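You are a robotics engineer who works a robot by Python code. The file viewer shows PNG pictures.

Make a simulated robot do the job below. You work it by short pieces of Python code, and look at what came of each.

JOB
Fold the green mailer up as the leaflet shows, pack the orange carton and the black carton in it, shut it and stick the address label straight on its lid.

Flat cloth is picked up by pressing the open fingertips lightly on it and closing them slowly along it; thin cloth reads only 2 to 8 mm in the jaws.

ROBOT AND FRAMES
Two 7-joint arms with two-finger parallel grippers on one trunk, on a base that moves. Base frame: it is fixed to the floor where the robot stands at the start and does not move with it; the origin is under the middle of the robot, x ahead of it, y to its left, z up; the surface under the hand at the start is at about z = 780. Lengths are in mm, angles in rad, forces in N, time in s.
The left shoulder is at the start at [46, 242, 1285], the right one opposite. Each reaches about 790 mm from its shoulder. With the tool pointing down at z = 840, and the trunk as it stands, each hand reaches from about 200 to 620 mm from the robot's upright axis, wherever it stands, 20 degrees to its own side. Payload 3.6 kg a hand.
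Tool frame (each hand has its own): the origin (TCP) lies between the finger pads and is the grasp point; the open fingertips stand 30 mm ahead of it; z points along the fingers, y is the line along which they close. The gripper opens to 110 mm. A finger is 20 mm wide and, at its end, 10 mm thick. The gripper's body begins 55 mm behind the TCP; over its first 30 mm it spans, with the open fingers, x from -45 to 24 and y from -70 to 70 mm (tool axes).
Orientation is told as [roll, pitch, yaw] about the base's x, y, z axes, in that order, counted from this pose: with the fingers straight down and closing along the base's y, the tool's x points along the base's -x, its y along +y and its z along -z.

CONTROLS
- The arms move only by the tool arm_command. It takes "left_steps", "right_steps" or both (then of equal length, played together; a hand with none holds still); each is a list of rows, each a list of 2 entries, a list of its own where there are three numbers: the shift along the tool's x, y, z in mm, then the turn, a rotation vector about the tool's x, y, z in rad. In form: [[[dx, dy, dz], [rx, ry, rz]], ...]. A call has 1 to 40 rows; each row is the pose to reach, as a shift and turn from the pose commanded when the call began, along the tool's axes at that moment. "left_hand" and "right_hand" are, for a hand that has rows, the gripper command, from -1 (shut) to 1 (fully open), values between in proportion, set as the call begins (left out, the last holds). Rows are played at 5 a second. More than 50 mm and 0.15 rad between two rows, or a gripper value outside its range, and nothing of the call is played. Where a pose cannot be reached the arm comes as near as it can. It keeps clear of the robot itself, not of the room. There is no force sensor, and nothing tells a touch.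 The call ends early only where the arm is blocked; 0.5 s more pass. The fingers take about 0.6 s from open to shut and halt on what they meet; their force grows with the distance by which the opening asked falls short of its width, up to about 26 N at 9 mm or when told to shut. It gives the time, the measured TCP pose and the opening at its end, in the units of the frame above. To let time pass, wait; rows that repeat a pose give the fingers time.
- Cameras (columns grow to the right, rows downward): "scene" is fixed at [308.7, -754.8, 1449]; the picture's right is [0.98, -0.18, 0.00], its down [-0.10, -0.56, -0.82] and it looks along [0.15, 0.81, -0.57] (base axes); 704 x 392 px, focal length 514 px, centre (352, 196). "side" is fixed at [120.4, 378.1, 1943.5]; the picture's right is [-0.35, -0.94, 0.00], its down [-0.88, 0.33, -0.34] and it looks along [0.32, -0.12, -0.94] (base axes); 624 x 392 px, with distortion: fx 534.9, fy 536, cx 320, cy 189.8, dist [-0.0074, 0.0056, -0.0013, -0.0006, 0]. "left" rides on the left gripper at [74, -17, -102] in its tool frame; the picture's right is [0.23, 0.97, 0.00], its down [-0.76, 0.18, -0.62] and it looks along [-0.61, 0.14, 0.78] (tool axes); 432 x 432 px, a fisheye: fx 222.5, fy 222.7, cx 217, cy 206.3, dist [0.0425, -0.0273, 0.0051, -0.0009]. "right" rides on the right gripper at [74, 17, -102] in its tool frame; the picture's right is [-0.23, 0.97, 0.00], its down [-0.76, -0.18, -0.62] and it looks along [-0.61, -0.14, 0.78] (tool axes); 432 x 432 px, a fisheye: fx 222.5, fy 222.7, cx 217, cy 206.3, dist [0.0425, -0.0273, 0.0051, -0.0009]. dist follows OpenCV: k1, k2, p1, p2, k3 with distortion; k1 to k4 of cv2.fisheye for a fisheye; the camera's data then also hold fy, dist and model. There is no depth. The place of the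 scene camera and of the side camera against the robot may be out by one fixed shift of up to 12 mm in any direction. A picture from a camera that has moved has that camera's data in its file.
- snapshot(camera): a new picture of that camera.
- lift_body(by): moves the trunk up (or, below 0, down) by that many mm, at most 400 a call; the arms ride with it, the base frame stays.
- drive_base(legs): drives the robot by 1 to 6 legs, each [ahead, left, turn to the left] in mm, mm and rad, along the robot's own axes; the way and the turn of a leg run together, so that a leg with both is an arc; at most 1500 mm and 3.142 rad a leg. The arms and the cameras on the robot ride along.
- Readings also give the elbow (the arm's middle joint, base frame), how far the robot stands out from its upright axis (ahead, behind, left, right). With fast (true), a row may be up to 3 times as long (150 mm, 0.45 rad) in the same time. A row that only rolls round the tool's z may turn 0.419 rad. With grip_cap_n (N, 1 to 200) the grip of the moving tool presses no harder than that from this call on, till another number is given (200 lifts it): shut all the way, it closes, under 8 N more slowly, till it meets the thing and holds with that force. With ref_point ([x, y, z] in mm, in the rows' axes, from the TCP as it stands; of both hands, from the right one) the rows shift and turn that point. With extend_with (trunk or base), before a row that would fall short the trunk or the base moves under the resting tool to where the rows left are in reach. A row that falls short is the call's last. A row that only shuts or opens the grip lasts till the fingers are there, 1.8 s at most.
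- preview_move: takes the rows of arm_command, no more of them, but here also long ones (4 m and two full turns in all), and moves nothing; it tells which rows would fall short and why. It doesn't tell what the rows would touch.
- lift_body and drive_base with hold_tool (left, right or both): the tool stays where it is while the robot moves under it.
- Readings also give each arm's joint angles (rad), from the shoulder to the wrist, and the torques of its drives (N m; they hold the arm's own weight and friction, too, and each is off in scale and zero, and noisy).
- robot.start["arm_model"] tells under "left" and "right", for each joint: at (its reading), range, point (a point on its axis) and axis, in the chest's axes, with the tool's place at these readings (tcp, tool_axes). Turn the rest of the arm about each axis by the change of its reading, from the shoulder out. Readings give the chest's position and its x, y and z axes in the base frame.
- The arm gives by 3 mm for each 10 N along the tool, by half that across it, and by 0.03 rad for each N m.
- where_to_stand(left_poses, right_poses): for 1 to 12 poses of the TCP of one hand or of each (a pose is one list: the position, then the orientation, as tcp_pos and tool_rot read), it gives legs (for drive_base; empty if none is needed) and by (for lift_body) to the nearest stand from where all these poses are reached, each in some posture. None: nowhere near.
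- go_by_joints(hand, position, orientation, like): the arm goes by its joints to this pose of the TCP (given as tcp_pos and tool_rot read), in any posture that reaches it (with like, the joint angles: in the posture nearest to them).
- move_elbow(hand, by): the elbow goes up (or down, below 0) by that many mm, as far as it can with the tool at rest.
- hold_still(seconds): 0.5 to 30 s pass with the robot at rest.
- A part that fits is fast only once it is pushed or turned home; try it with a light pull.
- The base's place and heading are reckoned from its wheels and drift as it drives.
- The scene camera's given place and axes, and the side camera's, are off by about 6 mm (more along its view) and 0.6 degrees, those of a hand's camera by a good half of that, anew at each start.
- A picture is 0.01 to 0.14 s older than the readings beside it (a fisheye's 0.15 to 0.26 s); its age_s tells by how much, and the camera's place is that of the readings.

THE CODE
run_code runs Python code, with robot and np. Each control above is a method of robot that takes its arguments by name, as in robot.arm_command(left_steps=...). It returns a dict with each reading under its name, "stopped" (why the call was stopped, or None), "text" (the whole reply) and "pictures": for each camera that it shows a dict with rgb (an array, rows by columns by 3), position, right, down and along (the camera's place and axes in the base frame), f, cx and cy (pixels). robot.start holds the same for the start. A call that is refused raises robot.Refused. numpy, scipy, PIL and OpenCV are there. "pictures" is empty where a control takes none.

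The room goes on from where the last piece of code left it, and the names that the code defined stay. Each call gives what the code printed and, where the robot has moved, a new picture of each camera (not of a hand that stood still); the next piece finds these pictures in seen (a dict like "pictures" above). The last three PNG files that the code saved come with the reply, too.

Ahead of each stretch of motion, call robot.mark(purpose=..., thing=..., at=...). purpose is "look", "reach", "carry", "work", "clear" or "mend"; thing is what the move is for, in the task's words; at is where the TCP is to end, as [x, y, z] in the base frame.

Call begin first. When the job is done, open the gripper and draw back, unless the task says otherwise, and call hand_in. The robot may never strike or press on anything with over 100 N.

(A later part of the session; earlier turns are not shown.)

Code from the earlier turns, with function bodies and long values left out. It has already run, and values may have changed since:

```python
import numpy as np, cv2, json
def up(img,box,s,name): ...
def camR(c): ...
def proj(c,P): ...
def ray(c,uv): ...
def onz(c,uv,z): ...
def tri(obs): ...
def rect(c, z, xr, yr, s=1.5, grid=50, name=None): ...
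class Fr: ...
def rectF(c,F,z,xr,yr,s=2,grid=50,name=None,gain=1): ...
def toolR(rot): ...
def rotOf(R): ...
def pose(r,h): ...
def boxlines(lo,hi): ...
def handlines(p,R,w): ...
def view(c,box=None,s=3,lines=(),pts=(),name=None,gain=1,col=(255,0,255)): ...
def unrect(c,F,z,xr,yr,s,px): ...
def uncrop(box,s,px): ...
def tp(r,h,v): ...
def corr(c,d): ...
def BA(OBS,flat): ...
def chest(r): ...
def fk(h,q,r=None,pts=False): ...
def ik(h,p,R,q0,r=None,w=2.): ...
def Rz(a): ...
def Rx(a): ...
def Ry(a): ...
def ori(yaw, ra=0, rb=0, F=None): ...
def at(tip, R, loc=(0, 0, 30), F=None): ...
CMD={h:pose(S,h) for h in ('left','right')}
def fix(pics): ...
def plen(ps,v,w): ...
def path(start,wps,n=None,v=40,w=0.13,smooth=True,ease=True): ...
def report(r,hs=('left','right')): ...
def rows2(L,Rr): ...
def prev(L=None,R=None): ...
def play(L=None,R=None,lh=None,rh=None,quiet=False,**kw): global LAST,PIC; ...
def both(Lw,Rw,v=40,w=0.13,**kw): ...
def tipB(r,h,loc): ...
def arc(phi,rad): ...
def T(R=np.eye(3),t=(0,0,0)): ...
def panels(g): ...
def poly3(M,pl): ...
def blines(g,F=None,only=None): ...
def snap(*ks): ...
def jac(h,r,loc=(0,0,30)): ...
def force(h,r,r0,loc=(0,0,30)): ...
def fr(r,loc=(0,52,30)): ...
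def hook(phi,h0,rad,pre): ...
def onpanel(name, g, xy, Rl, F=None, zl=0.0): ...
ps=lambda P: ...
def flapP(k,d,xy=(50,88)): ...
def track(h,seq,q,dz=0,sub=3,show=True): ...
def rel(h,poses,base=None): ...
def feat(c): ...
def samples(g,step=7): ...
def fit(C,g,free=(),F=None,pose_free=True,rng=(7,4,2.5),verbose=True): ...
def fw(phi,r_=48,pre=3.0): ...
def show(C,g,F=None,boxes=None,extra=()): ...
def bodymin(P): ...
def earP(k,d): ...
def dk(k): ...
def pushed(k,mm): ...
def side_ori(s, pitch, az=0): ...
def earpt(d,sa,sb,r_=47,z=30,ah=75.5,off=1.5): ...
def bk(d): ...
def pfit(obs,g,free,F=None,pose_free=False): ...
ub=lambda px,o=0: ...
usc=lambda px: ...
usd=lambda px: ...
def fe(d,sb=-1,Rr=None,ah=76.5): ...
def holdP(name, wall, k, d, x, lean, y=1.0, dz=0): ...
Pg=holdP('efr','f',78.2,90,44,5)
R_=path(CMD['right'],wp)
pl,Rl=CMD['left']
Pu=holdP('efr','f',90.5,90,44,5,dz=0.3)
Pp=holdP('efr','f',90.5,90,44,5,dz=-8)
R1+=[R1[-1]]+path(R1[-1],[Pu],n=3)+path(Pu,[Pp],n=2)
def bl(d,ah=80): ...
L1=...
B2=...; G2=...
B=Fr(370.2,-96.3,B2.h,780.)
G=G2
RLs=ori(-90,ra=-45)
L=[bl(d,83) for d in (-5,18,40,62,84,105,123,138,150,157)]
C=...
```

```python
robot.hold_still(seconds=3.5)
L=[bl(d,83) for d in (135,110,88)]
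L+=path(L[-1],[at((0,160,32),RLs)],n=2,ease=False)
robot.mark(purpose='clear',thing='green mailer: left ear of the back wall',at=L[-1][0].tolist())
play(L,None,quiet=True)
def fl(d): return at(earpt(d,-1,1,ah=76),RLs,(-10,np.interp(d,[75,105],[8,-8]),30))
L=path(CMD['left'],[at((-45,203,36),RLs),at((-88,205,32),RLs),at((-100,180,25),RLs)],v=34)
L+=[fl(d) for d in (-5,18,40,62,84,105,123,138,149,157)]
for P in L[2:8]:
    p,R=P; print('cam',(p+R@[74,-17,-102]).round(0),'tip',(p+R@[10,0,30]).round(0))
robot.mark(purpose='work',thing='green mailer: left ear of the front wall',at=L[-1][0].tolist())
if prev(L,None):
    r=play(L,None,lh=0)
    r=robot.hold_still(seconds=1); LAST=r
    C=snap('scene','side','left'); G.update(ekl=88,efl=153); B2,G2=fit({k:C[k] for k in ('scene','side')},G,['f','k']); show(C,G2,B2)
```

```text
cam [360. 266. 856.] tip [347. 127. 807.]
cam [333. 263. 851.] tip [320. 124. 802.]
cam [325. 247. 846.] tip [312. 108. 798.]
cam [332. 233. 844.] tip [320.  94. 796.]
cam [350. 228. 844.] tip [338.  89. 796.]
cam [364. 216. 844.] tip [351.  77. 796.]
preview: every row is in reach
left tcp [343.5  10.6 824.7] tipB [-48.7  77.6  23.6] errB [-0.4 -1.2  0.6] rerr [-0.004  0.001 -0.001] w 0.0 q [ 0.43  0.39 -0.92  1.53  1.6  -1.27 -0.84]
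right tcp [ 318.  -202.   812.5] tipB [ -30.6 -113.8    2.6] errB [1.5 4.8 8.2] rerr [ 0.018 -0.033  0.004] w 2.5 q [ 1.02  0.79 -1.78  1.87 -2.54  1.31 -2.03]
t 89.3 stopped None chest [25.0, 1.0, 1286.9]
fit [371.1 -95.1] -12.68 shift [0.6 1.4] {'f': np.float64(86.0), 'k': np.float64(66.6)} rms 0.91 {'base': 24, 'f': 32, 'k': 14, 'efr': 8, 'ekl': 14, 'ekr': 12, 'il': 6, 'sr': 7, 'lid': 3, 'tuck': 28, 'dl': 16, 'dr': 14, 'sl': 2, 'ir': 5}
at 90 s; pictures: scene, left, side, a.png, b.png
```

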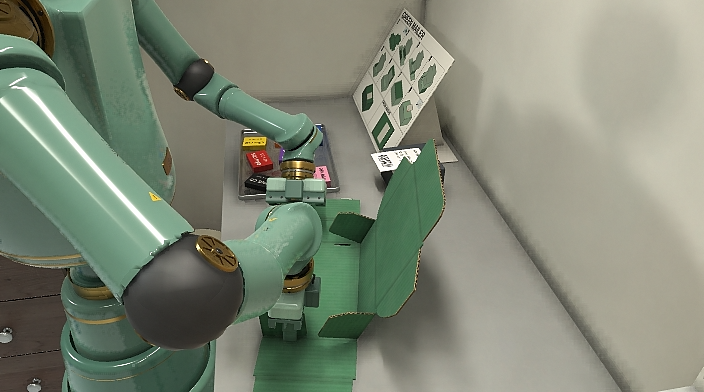

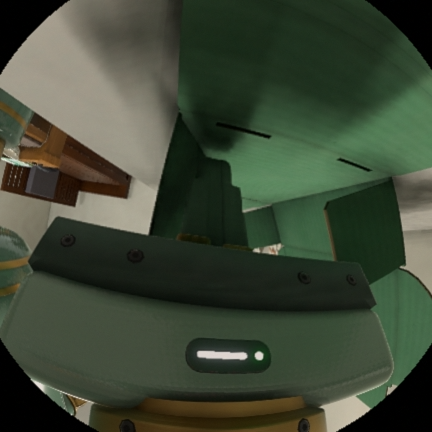

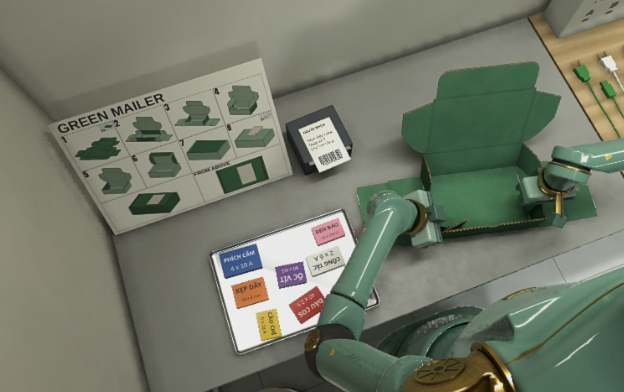

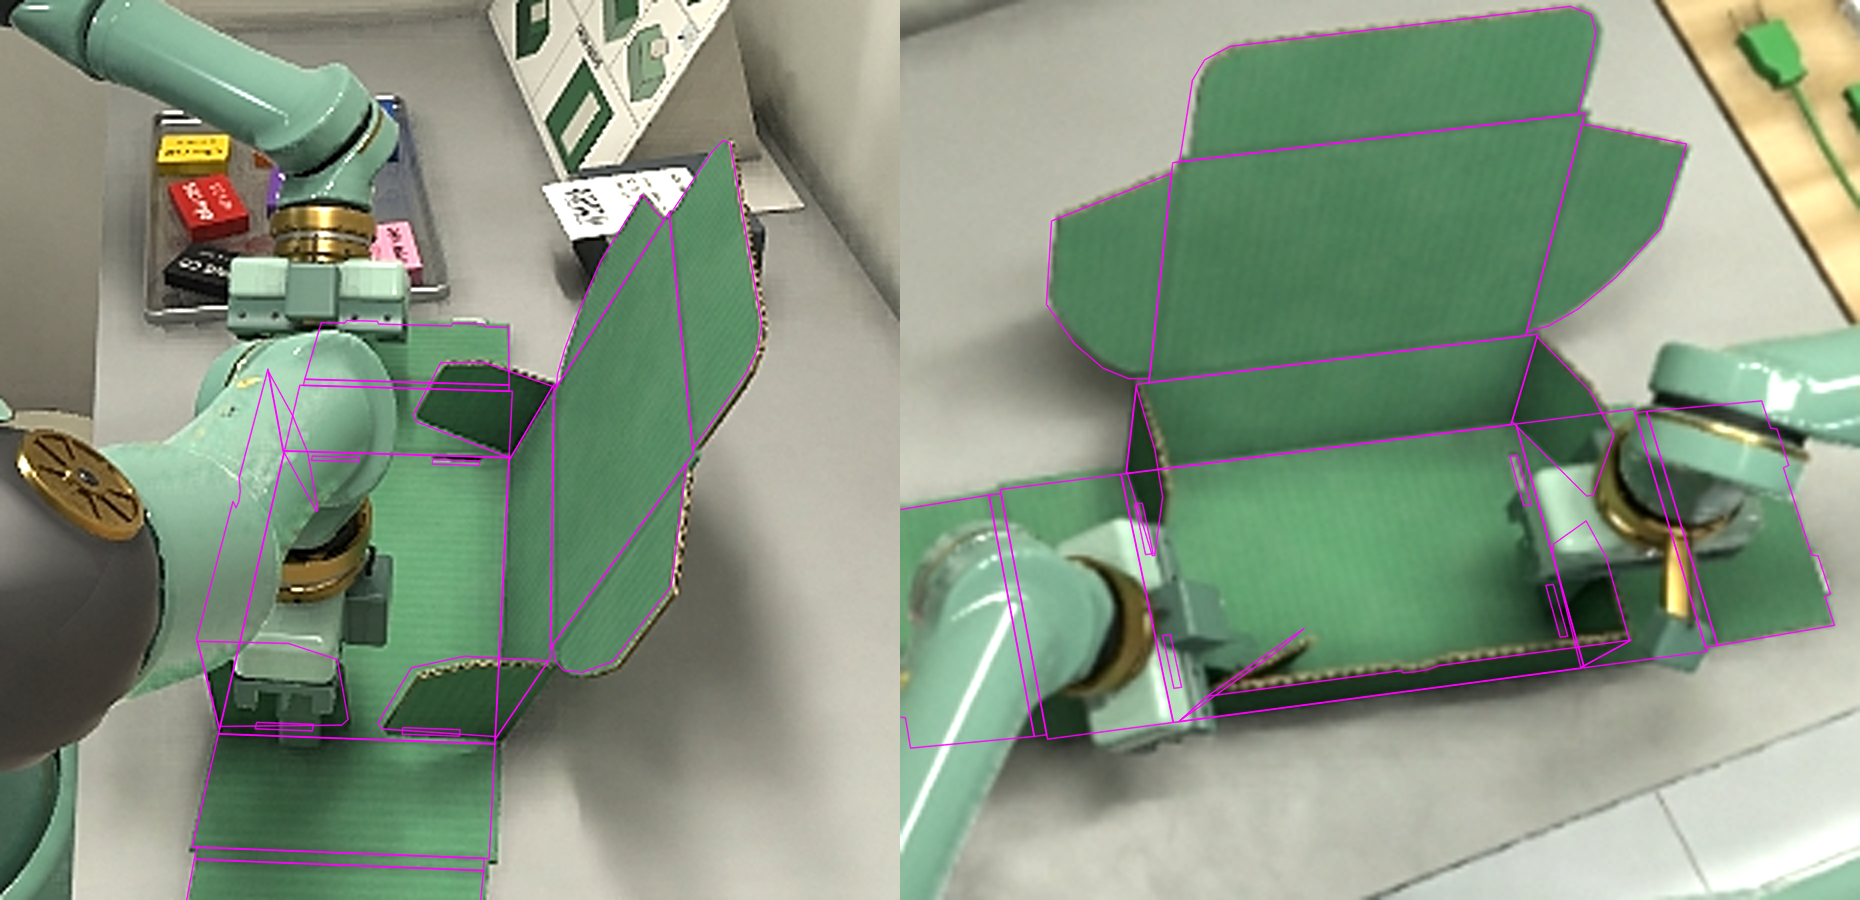

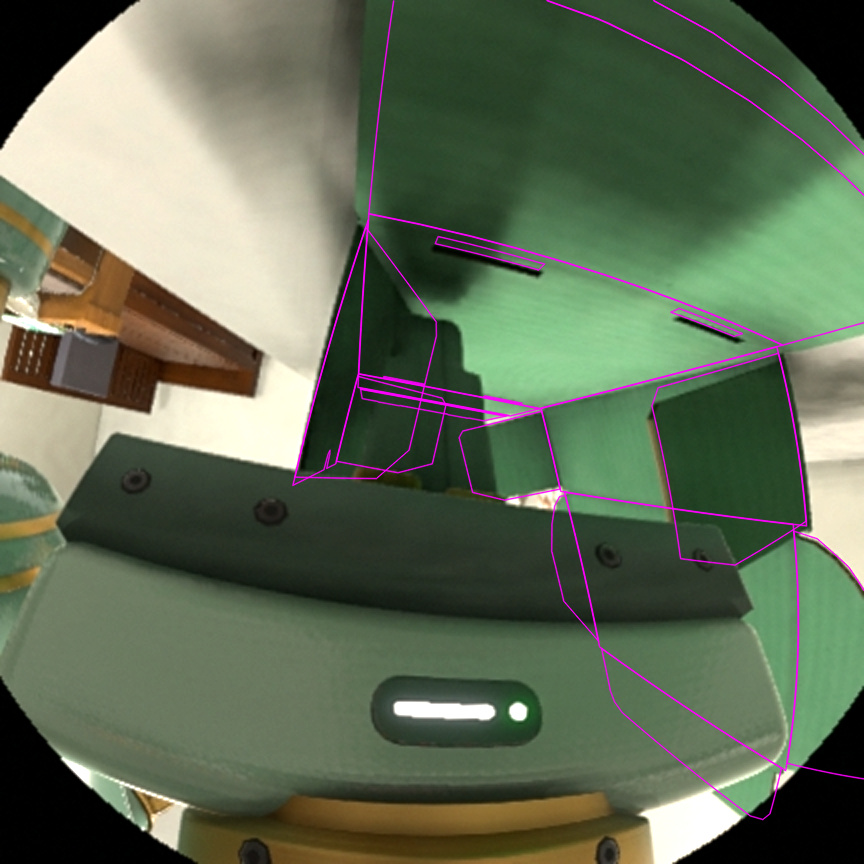

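```python
B=Fr(370.8,-95.7,np.radians(-12.5),780.); G=G2
robot.hold_still(seconds=3)
L=[fl(d) for d in (135,110,88)]
RH=ori(0,ra=-3); loL=(0,52,30)
L+=path(L[-1],[at((-25,165,38),ori(-80,ra=-38)),at((-8,205,45),ori(-35,ra=-16)),at((5,270,16),RH,loL)])
robot.mark(purpose='clear',thing='green mailer: left ear of the front wall',at=L[4][0].tolist())
Pg=holdP('ekr','k',66.6,80,46,10)
R1=path(CMD['right'],[(CMD['right'][0]+[0,0,11],CMD['right'][1])],n=2,ease=False)
R2=path(R1[-1],[at((5,-123,18),ori(0,rb=9)),Pg],n=6)
if prev(L,[CMD['right']]*5+R1+R2):
    play(L[:5],[CMD['right']]*3+R1,lh=40,quiet=True)
    robot.mark(purpose='reach',thing='green mailer: left side flap and right ear of the back wall',at=L[-1][0].tolist())
    r=play(L[5:],[R1[-1]]*2+R2,lh=104,rh=50)
    C=snap('scene','side'); G.update(efl=88,f=83); B2,G2=fit({k:C[k] for k in ('scene','side')},G,['f','k']); show(C,G2,B2)
```

```text
preview: every row is in reach
left tcp [422.8 115.3 827.9] tipB [  4.9 215.5  18. ] errB [ 0.1 -2.4 -0.8] rerr [-0.008  0.006  0.001] w 104.3 q [ 0.72  0.41 -1.11  1.5   1.35 -1.77  1.24]
right tcp [ 381.6 -225.8  829.2] tipB [  31.7 -123.5   20. ] errB [-1.6 -1.3 -0.7] rerr [ 0.009 -0.002 -0.005] w 49.5 q [ 1.14  0.74 -1.75  1.57 -2.11  1.34 -2.61]
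t 98.4 stopped None chest [27.4, -0.4, 1287.6]
fit [370.8 -98.6] -11.98 shift [ 0.7 -2.8] {'f': np.float64(79.1), 'k': np.float64(66.9)} rms 1.06 {'base': 4, 'f': 25, 'k': 15, 'efr': 9, 'efl': 7, 'ekr': 7, 'il': 2, 'sr': 4, 'lid': 3, 'tuck': 29, 'dl': 10, 'dr': 8, 'ekl': 9, 'sl': 1, 'ir': 6}
at 98 s; pictures: scene, right, left, side, a.png
```

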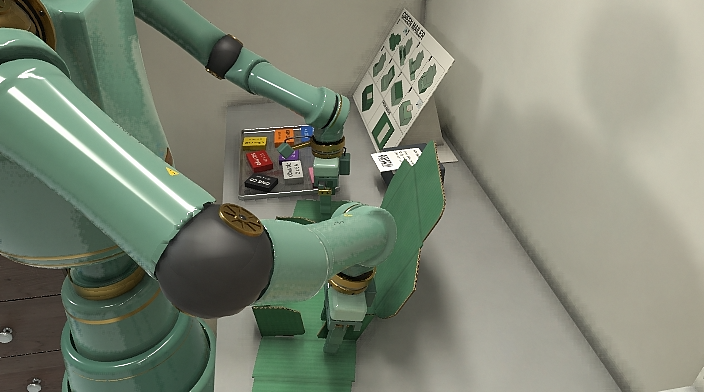

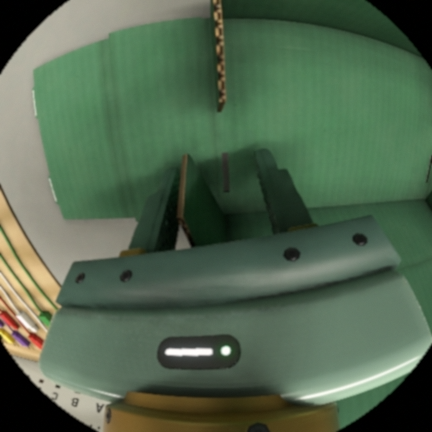

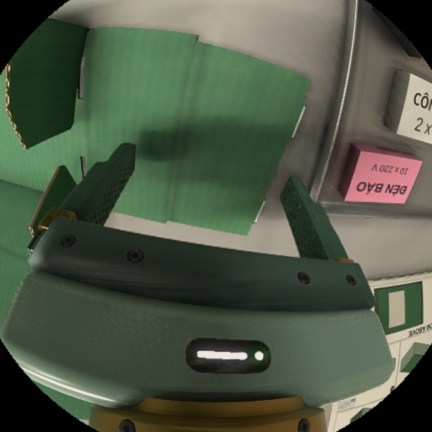

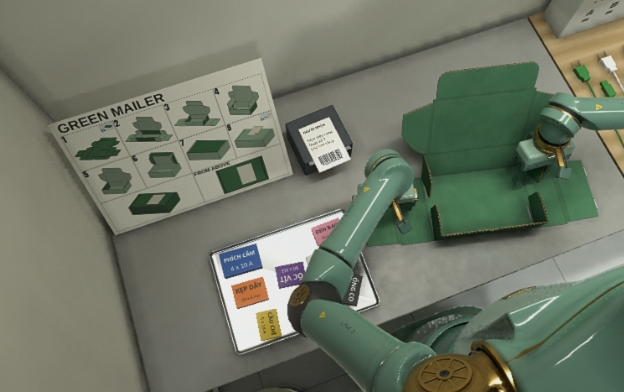

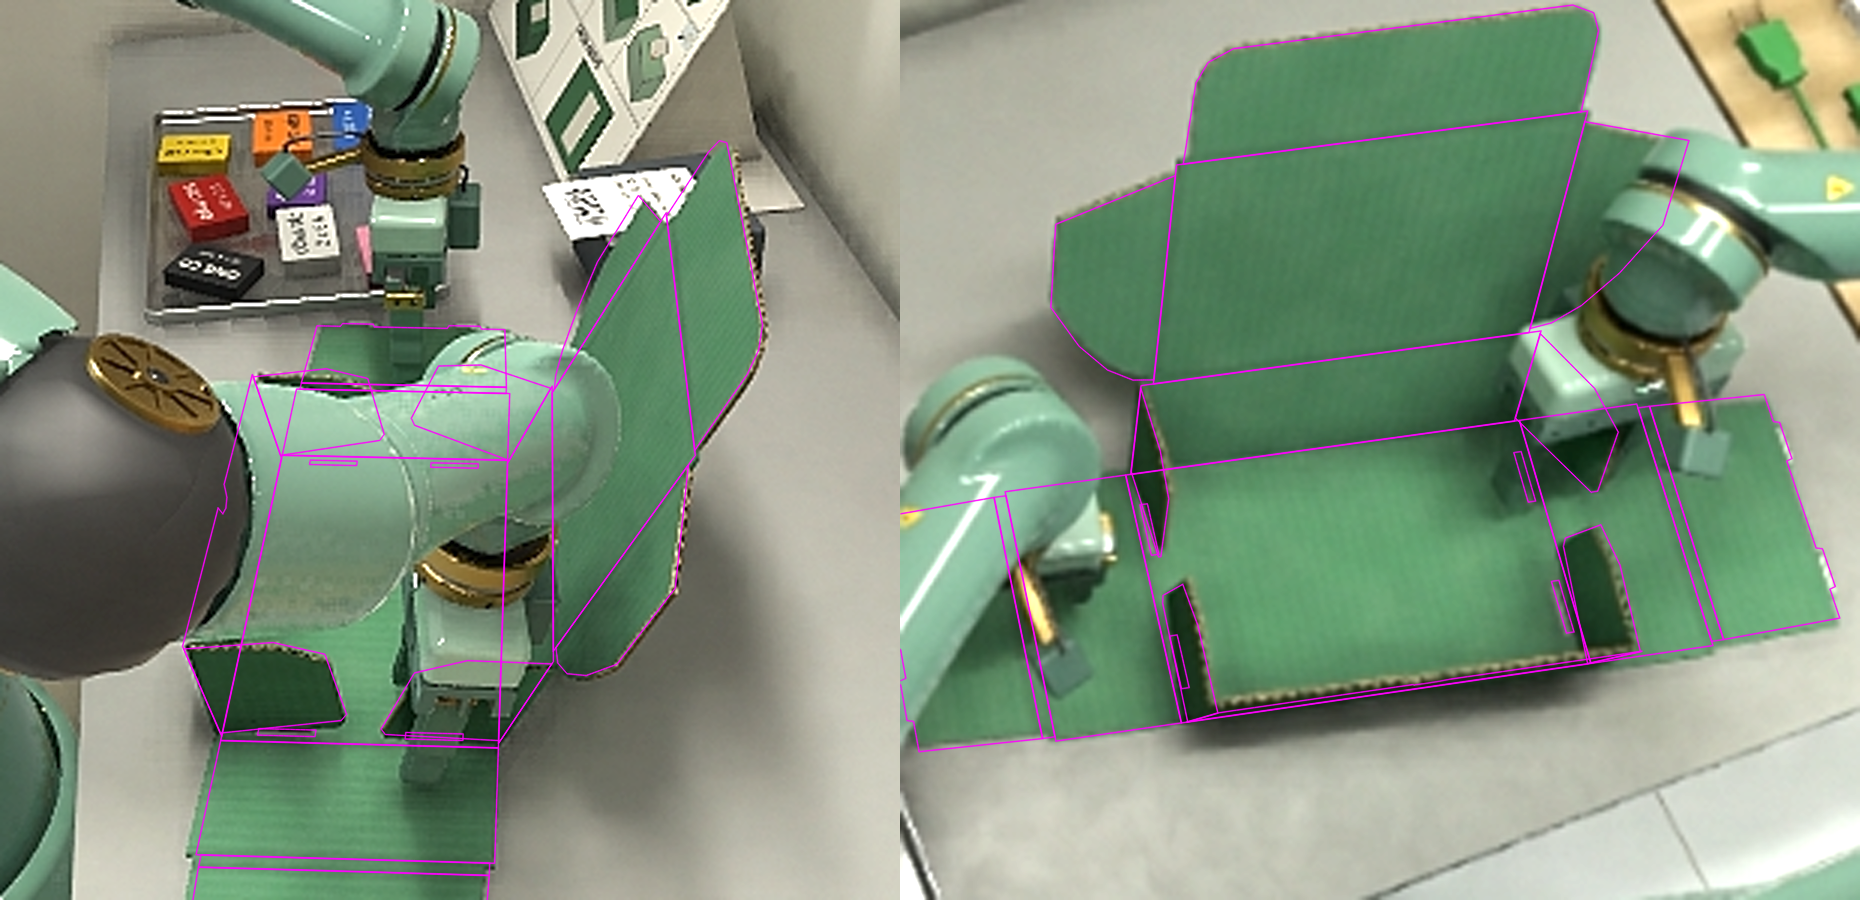

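```python
B=Fr(370.8,-97.6,np.radians(-12.15),780.); G=G2
Pg=holdP('ekr','k',66.9,80,46,10,y=3.5)
robot.mark(purpose='work',thing='green mailer: back wall, held upright',at=holdP('ekr','k',90,90,46,10)[0].tolist())
def rolled(P,a): p,R=P; t=p+R@[0,0,30]; Q=B.R@Rx(a)@B.R.T; return t+Q@(p-t),Q@R
R_=[holdP('ekr','k',k,d,46,10,y=3.5) for k,d in ((72,82),(78,85),(84,88))]+[rolled(holdP('ekr','k',90,90,46,10,y=3.5),-0.6),rolled(holdP('ekr','k',90.5,90,46,10,y=3.5,dz=-9),-0.8)]
if prev(None,[Pg]+R_):
    play(None,[Pg],rh=0)
    r=play(None,R_+[R_[-1]])
    C=snap('scene','side','left','right'); G.update(k=90,ekr=90,efl=91); B2,G2=fit({k:C[k] for k in ('scene','side','left')},G,['f','k','lid']); show(C,G2,B2)
    rectF(C['left'],B2,2.5,(-80,80),(100,310),5,grid=10,gain=1.3,name='c.png'); print(B2.l(tp(r,'left',loL)))
```

```text
preview: every row is in reach
left tcp [422.9 115.2 827.7] tipB [  6.  217.3  17.7] errB [ 0.2 -2.5 -1. ] rerr [-0.005  0.005 -0.003] w 104.3 q [ 0.72  0.41 -1.11  1.5   1.35 -1.77  1.24]
right tcp [ 384.1 -226.9  831.1] tipB [  33.3 -122.4   21.9] errB [-0.9 -0.2 -0.9] rerr [ 0.01   0.001 -0.004] w 2.3 q [ 1.15  0.74 -1.75  1.57 -2.11  1.35 -2.62]
t 99.2 stopped None chest [27.6, -0.5, 1287.6]
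left tcp [422.4 115.6 828.4] tipB [  5.4 217.6  18.4] errB [-0.4 -2.2 -0.3] rerr [-0.005  0.004 -0.004] w 104.3 q [ 0.72  0.41 -1.11  1.49  1.35 -1.77  1.24]
right tcp [ 367.  -213.1  812.6] tipB [  25.4 -113.7    3. ] errB [-2.4  0.4  7.2] rerr [0.015 0.023 0.002] w 2.5 q [ 1.05  0.77 -1.81  1.84 -2.75  1.29 -1.94]
t 100.6 stopped None chest [24.2, -0.2, 1288.5]
fit [374.5 -92.5] -14.52 shift [2.6 5.8] {'f': np.float64(74.2), 'k': np.float64(87.3), 'lid': np.float64(0.5)} rms 1.49 {'base': 16, 'f': 26, 'k': 42, 'efr': 9, 'ekl': 10, 'ekr': 10, 'sl': 20, 'il': 31, 'sr': 1, 'lid': 13, 'tuck': 39, 'dl': 28, 'dr': 23, 'efl': 6, 'ir': 1}
[ -7.519 263.62   15.487]
at 101 s; pictures: scene, right, side, a.png, b.png, c.png
```

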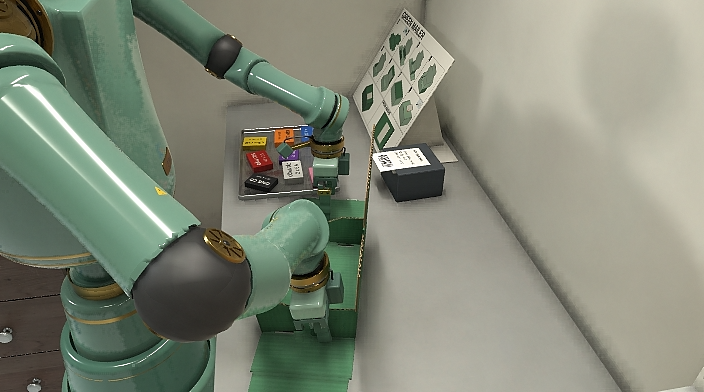

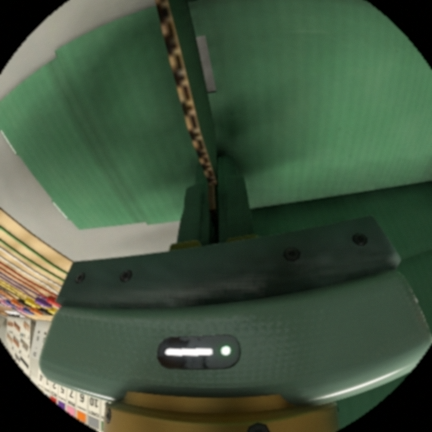

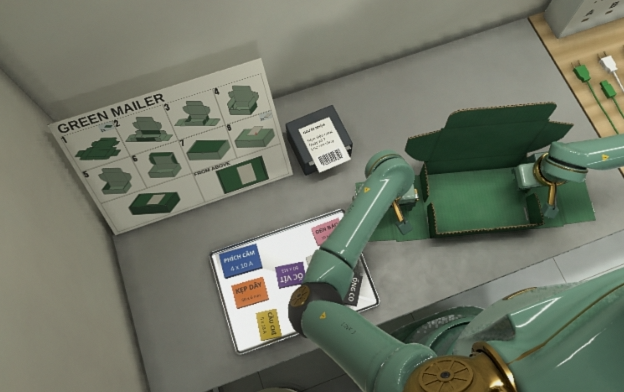

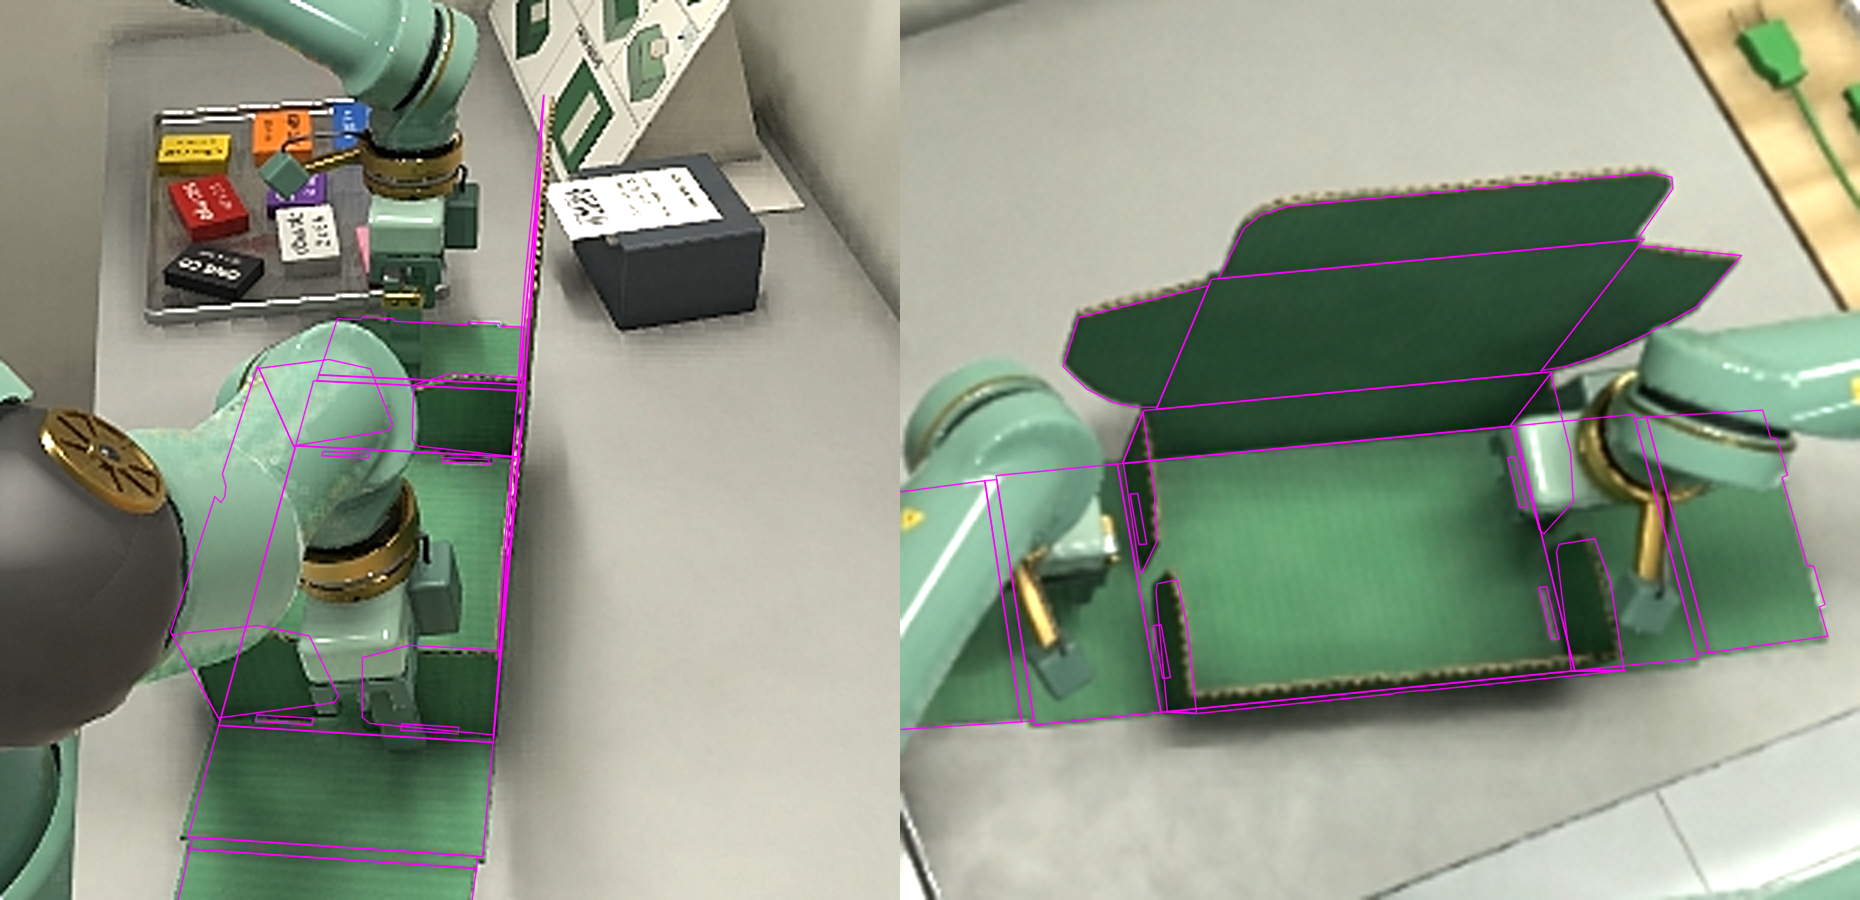

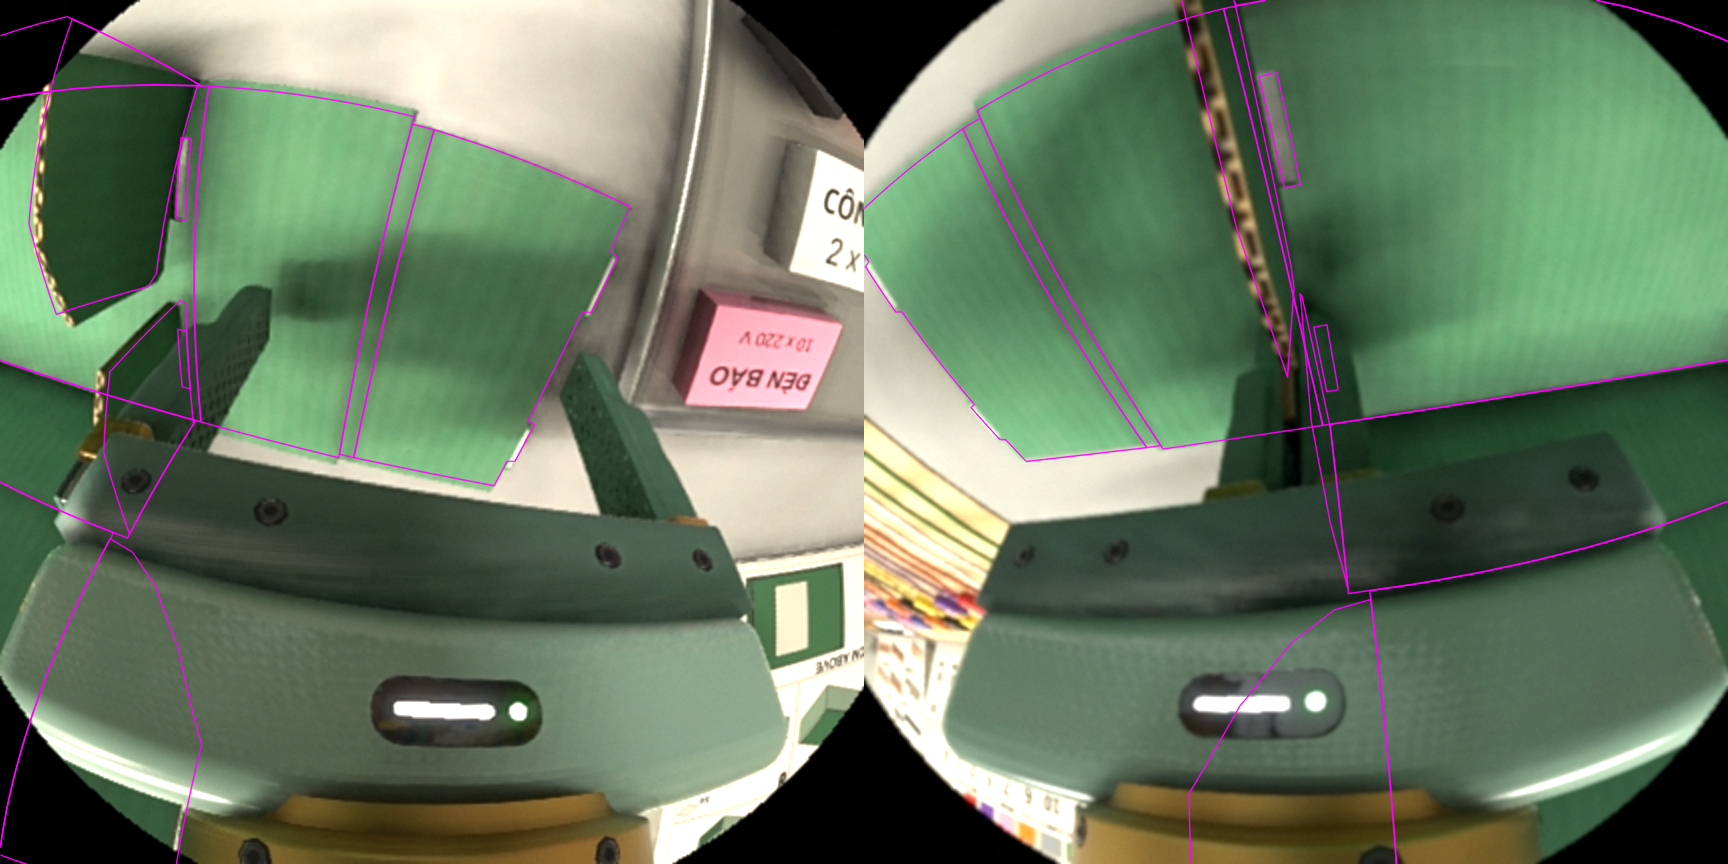

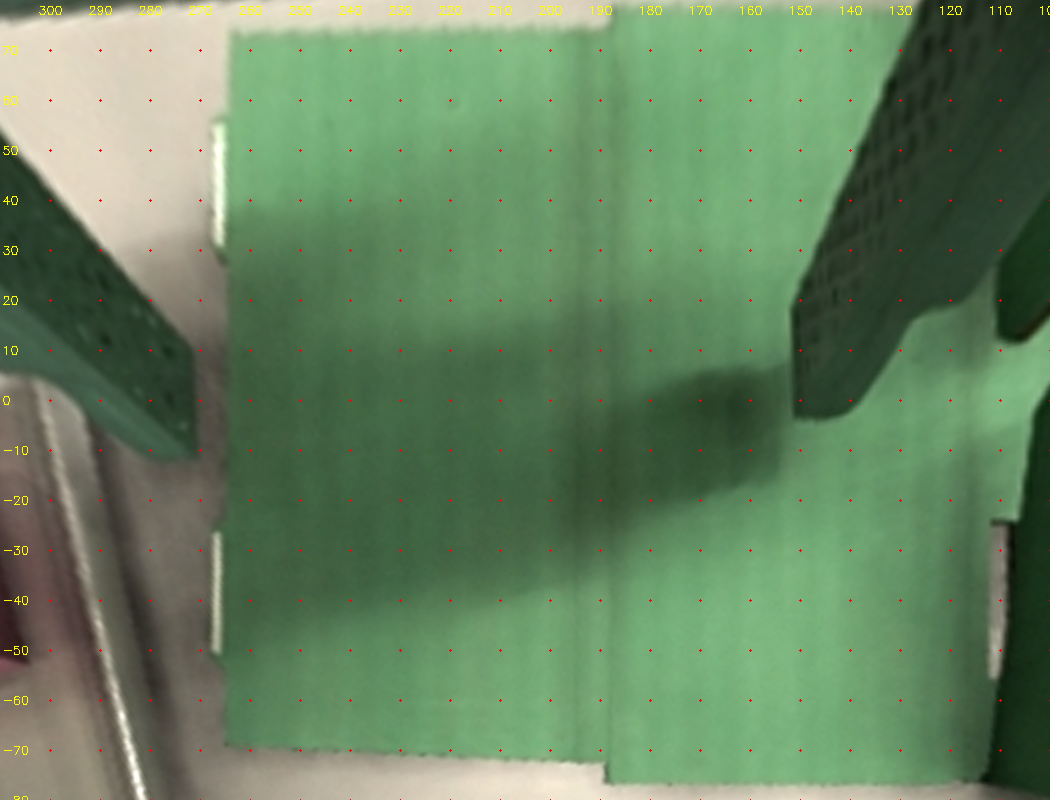

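```python
B=Fr(*B2.w([1,0,0])[:2],B2.h,780.); G=G2; G['f']=78
RV=ori(0); WO=66
def boxroll(rho,s=1):
    # roll of the box about the lower edge on the holding hand's side (s=+1 lifts the left side)
    c=np.array([0,-s*117.5,0.]); Q=Rx(s*rho); return lambda p:c+Q@(np.asarray(p,float)-c)
PR0=CMD['right']
def rightroll(rho,up=0):
    p,R=PR0; Q=B.R@Rx(rho)@B.R.T; c=B.w([0,-117.5,0]); return c+Q@(p+[0,0,up]-c),Q@R
loI=(0,-WO/2,30)
L=path(CMD['left'],[at((1,225,30),ori(0,ra=-1),loI),at((0,287,26),RV,loI)],v=36)
R_=[PR0]*(len(L)-1)+[rightroll(x,u) for x,u in ((2,2),(5,4),(8,4),(8,4))]
robot.mark(purpose='reach',thing='green mailer: left side wall',at=L[-1][0].tolist())
if prev(L,R_):
    r=play(L,R_,lh=WO)
    C=snap('scene','side','left')
    class FrR(Fr):
        def __init__(s,F,rho,sg=1): s.F=F; s.f=boxroll(rho,sg); s.Q=Rx(sg*rho); s.c=np.array([0,-sg*117.5,0.])
        def w(s,p): return s.F.w((np.asarray(p,float)-s.c)@s.Q.T+s.c)
    show(C,G,FrR(B,8),extra=handlines(*pose(r,'left'),WO)[:24])
```

```text
preview: every row is in reach
left tcp [456.1 214.7 833.7] tipB [  0.9 317.7  23.7] errB [ 1.  -2.2 -2.3] rerr [-0.003  0.002 -0.005] w 66.2 q [ 0.74  0.57 -1.04  1.45  1.4  -1.74  1.  ]
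right tcp [ 367.  -216.7  814. ] tipB [  27.6 -118.     4.7] errB [-1.5  0.9  5.1] rerr [0.007 0.025 0.002] w 2.5 q [ 1.    0.86 -1.76  1.87 -2.71  1.12 -1.91]
t 102.2 stopped None chest [26.9, -0.1, 1286.8]
at 102 s; pictures: scene, right, left, side, a.png, b.png
```

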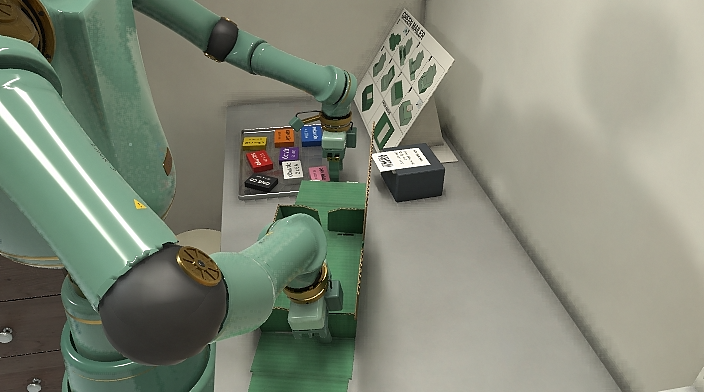

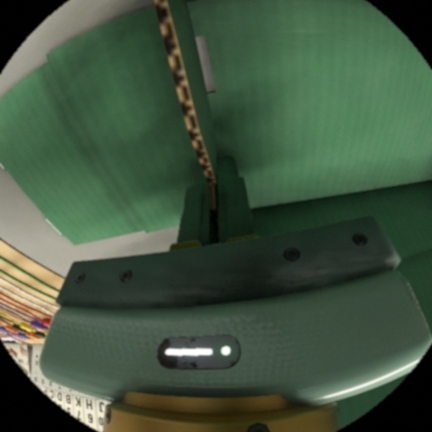

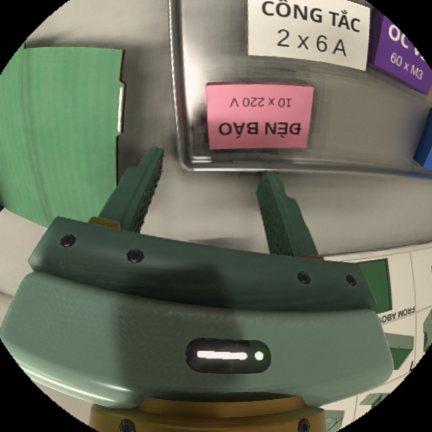

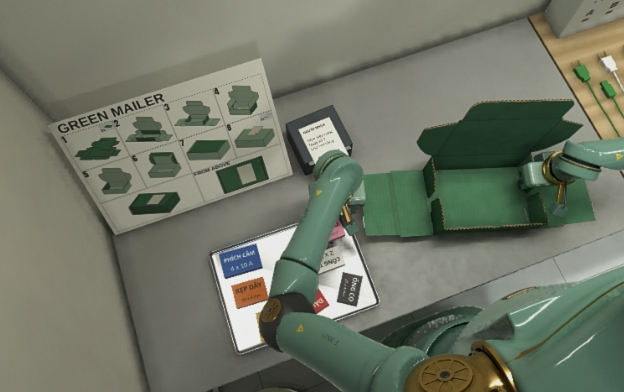

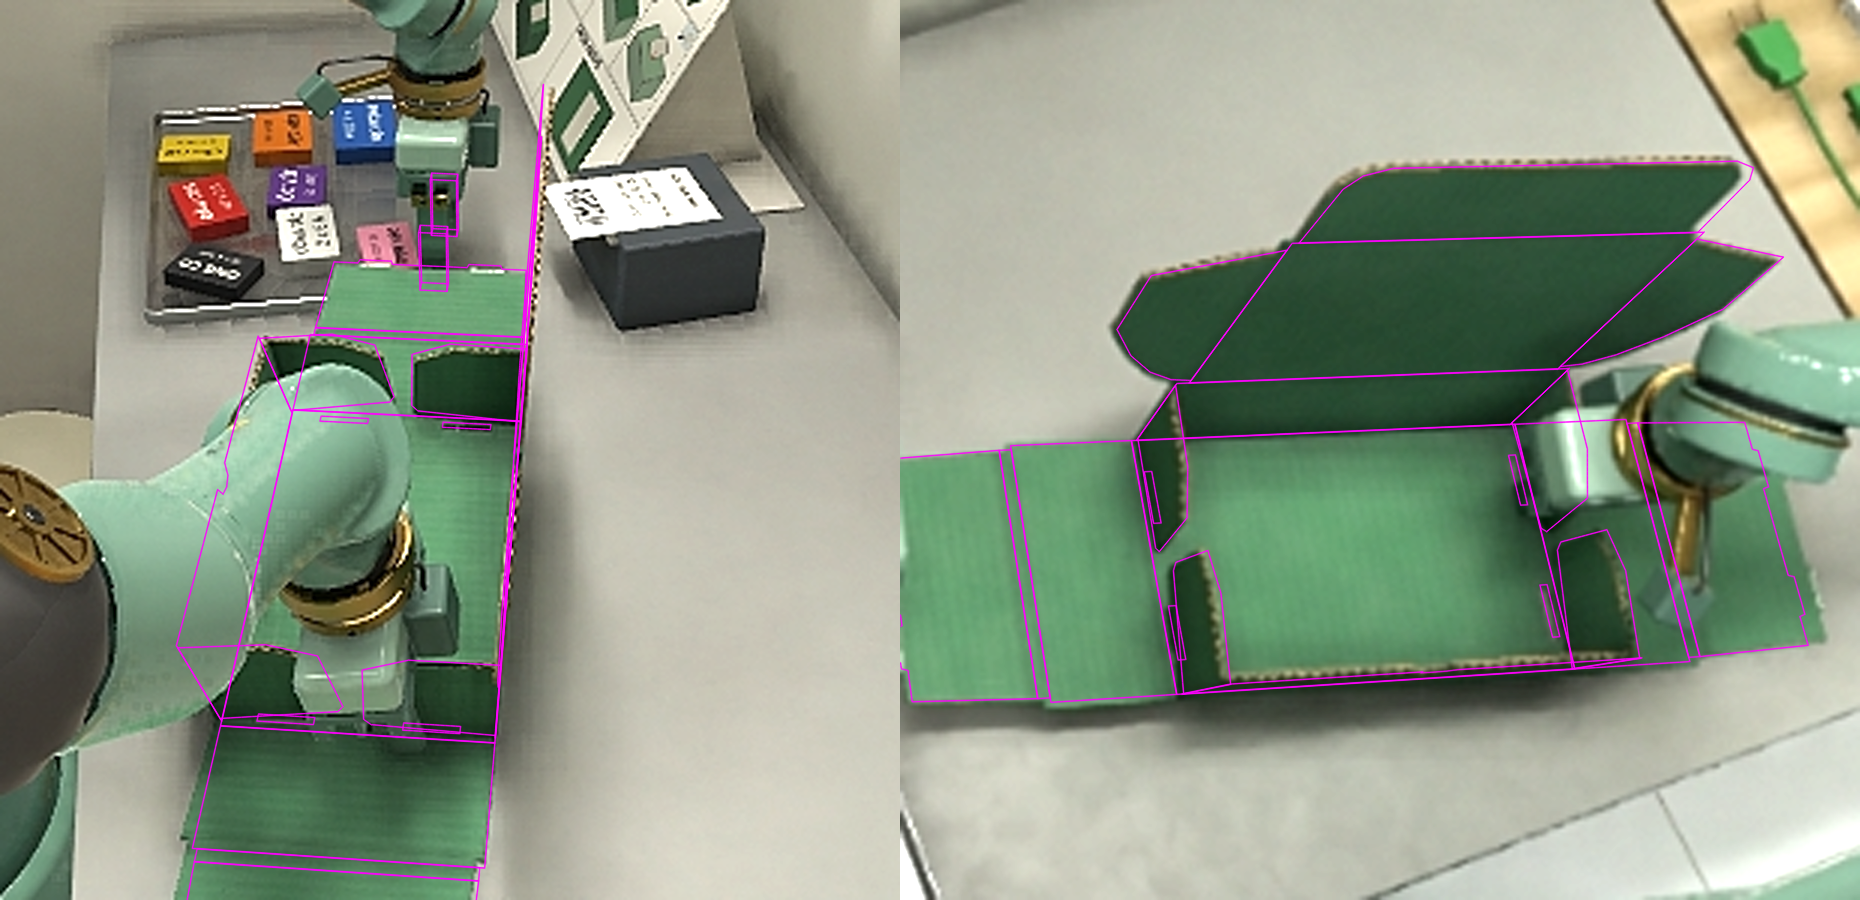

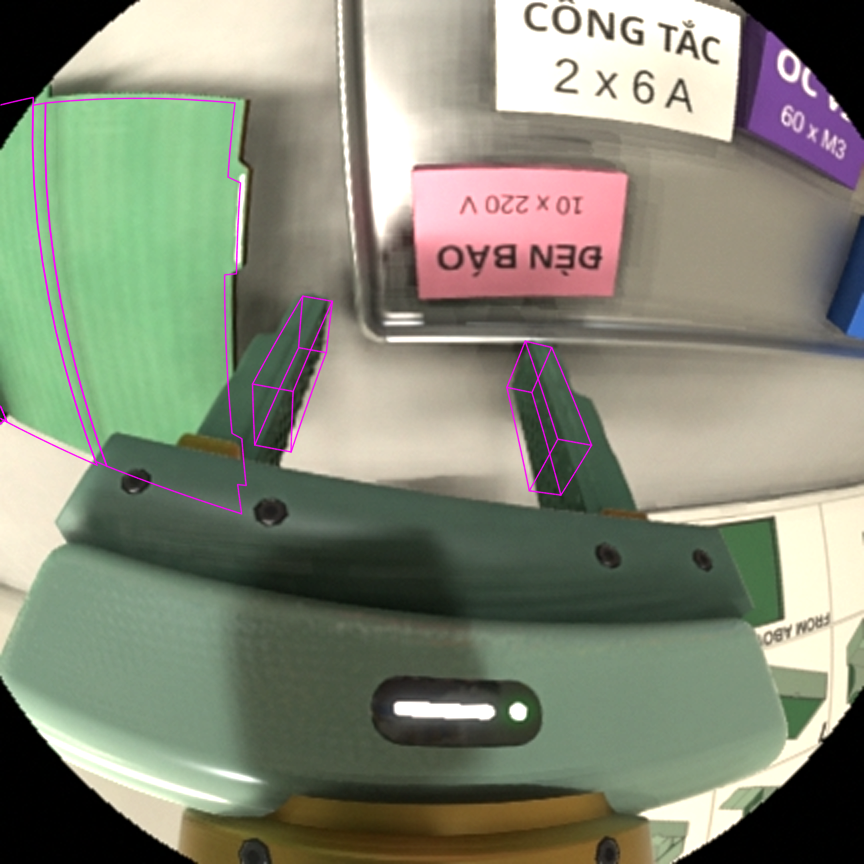

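```python
C=snap('scene','side','left','right')
F8=FrR(B,8)
pL,RL=pose(LAST,'left')
show(C,G,F8,extra=handlines(pL,RL,66))
report(LAST)
```

```text
left tcp [456.1 214.7 833.7] tipB [  0.9 317.7  23.7] errB [ 1.  -2.2 -2.3] rerr [-0.003  0.002 -0.005] w 66.2 q [ 0.74  0.57 -1.04  1.45  1.4  -1.74  1.  ]
right tcp [ 367.  -216.7  814. ] tipB [  27.6 -118.     4.7] errB [-1.5  0.9  5.1] rerr [0.007 0.025 0.002] w 2.5 q [ 1.    0.86 -1.76  1.87 -2.71  1.12 -1.91]
t 102.2 stopped None chest [26.9, -0.1, 1286.8]
at 102 s; pictures: a.png, b.png
```

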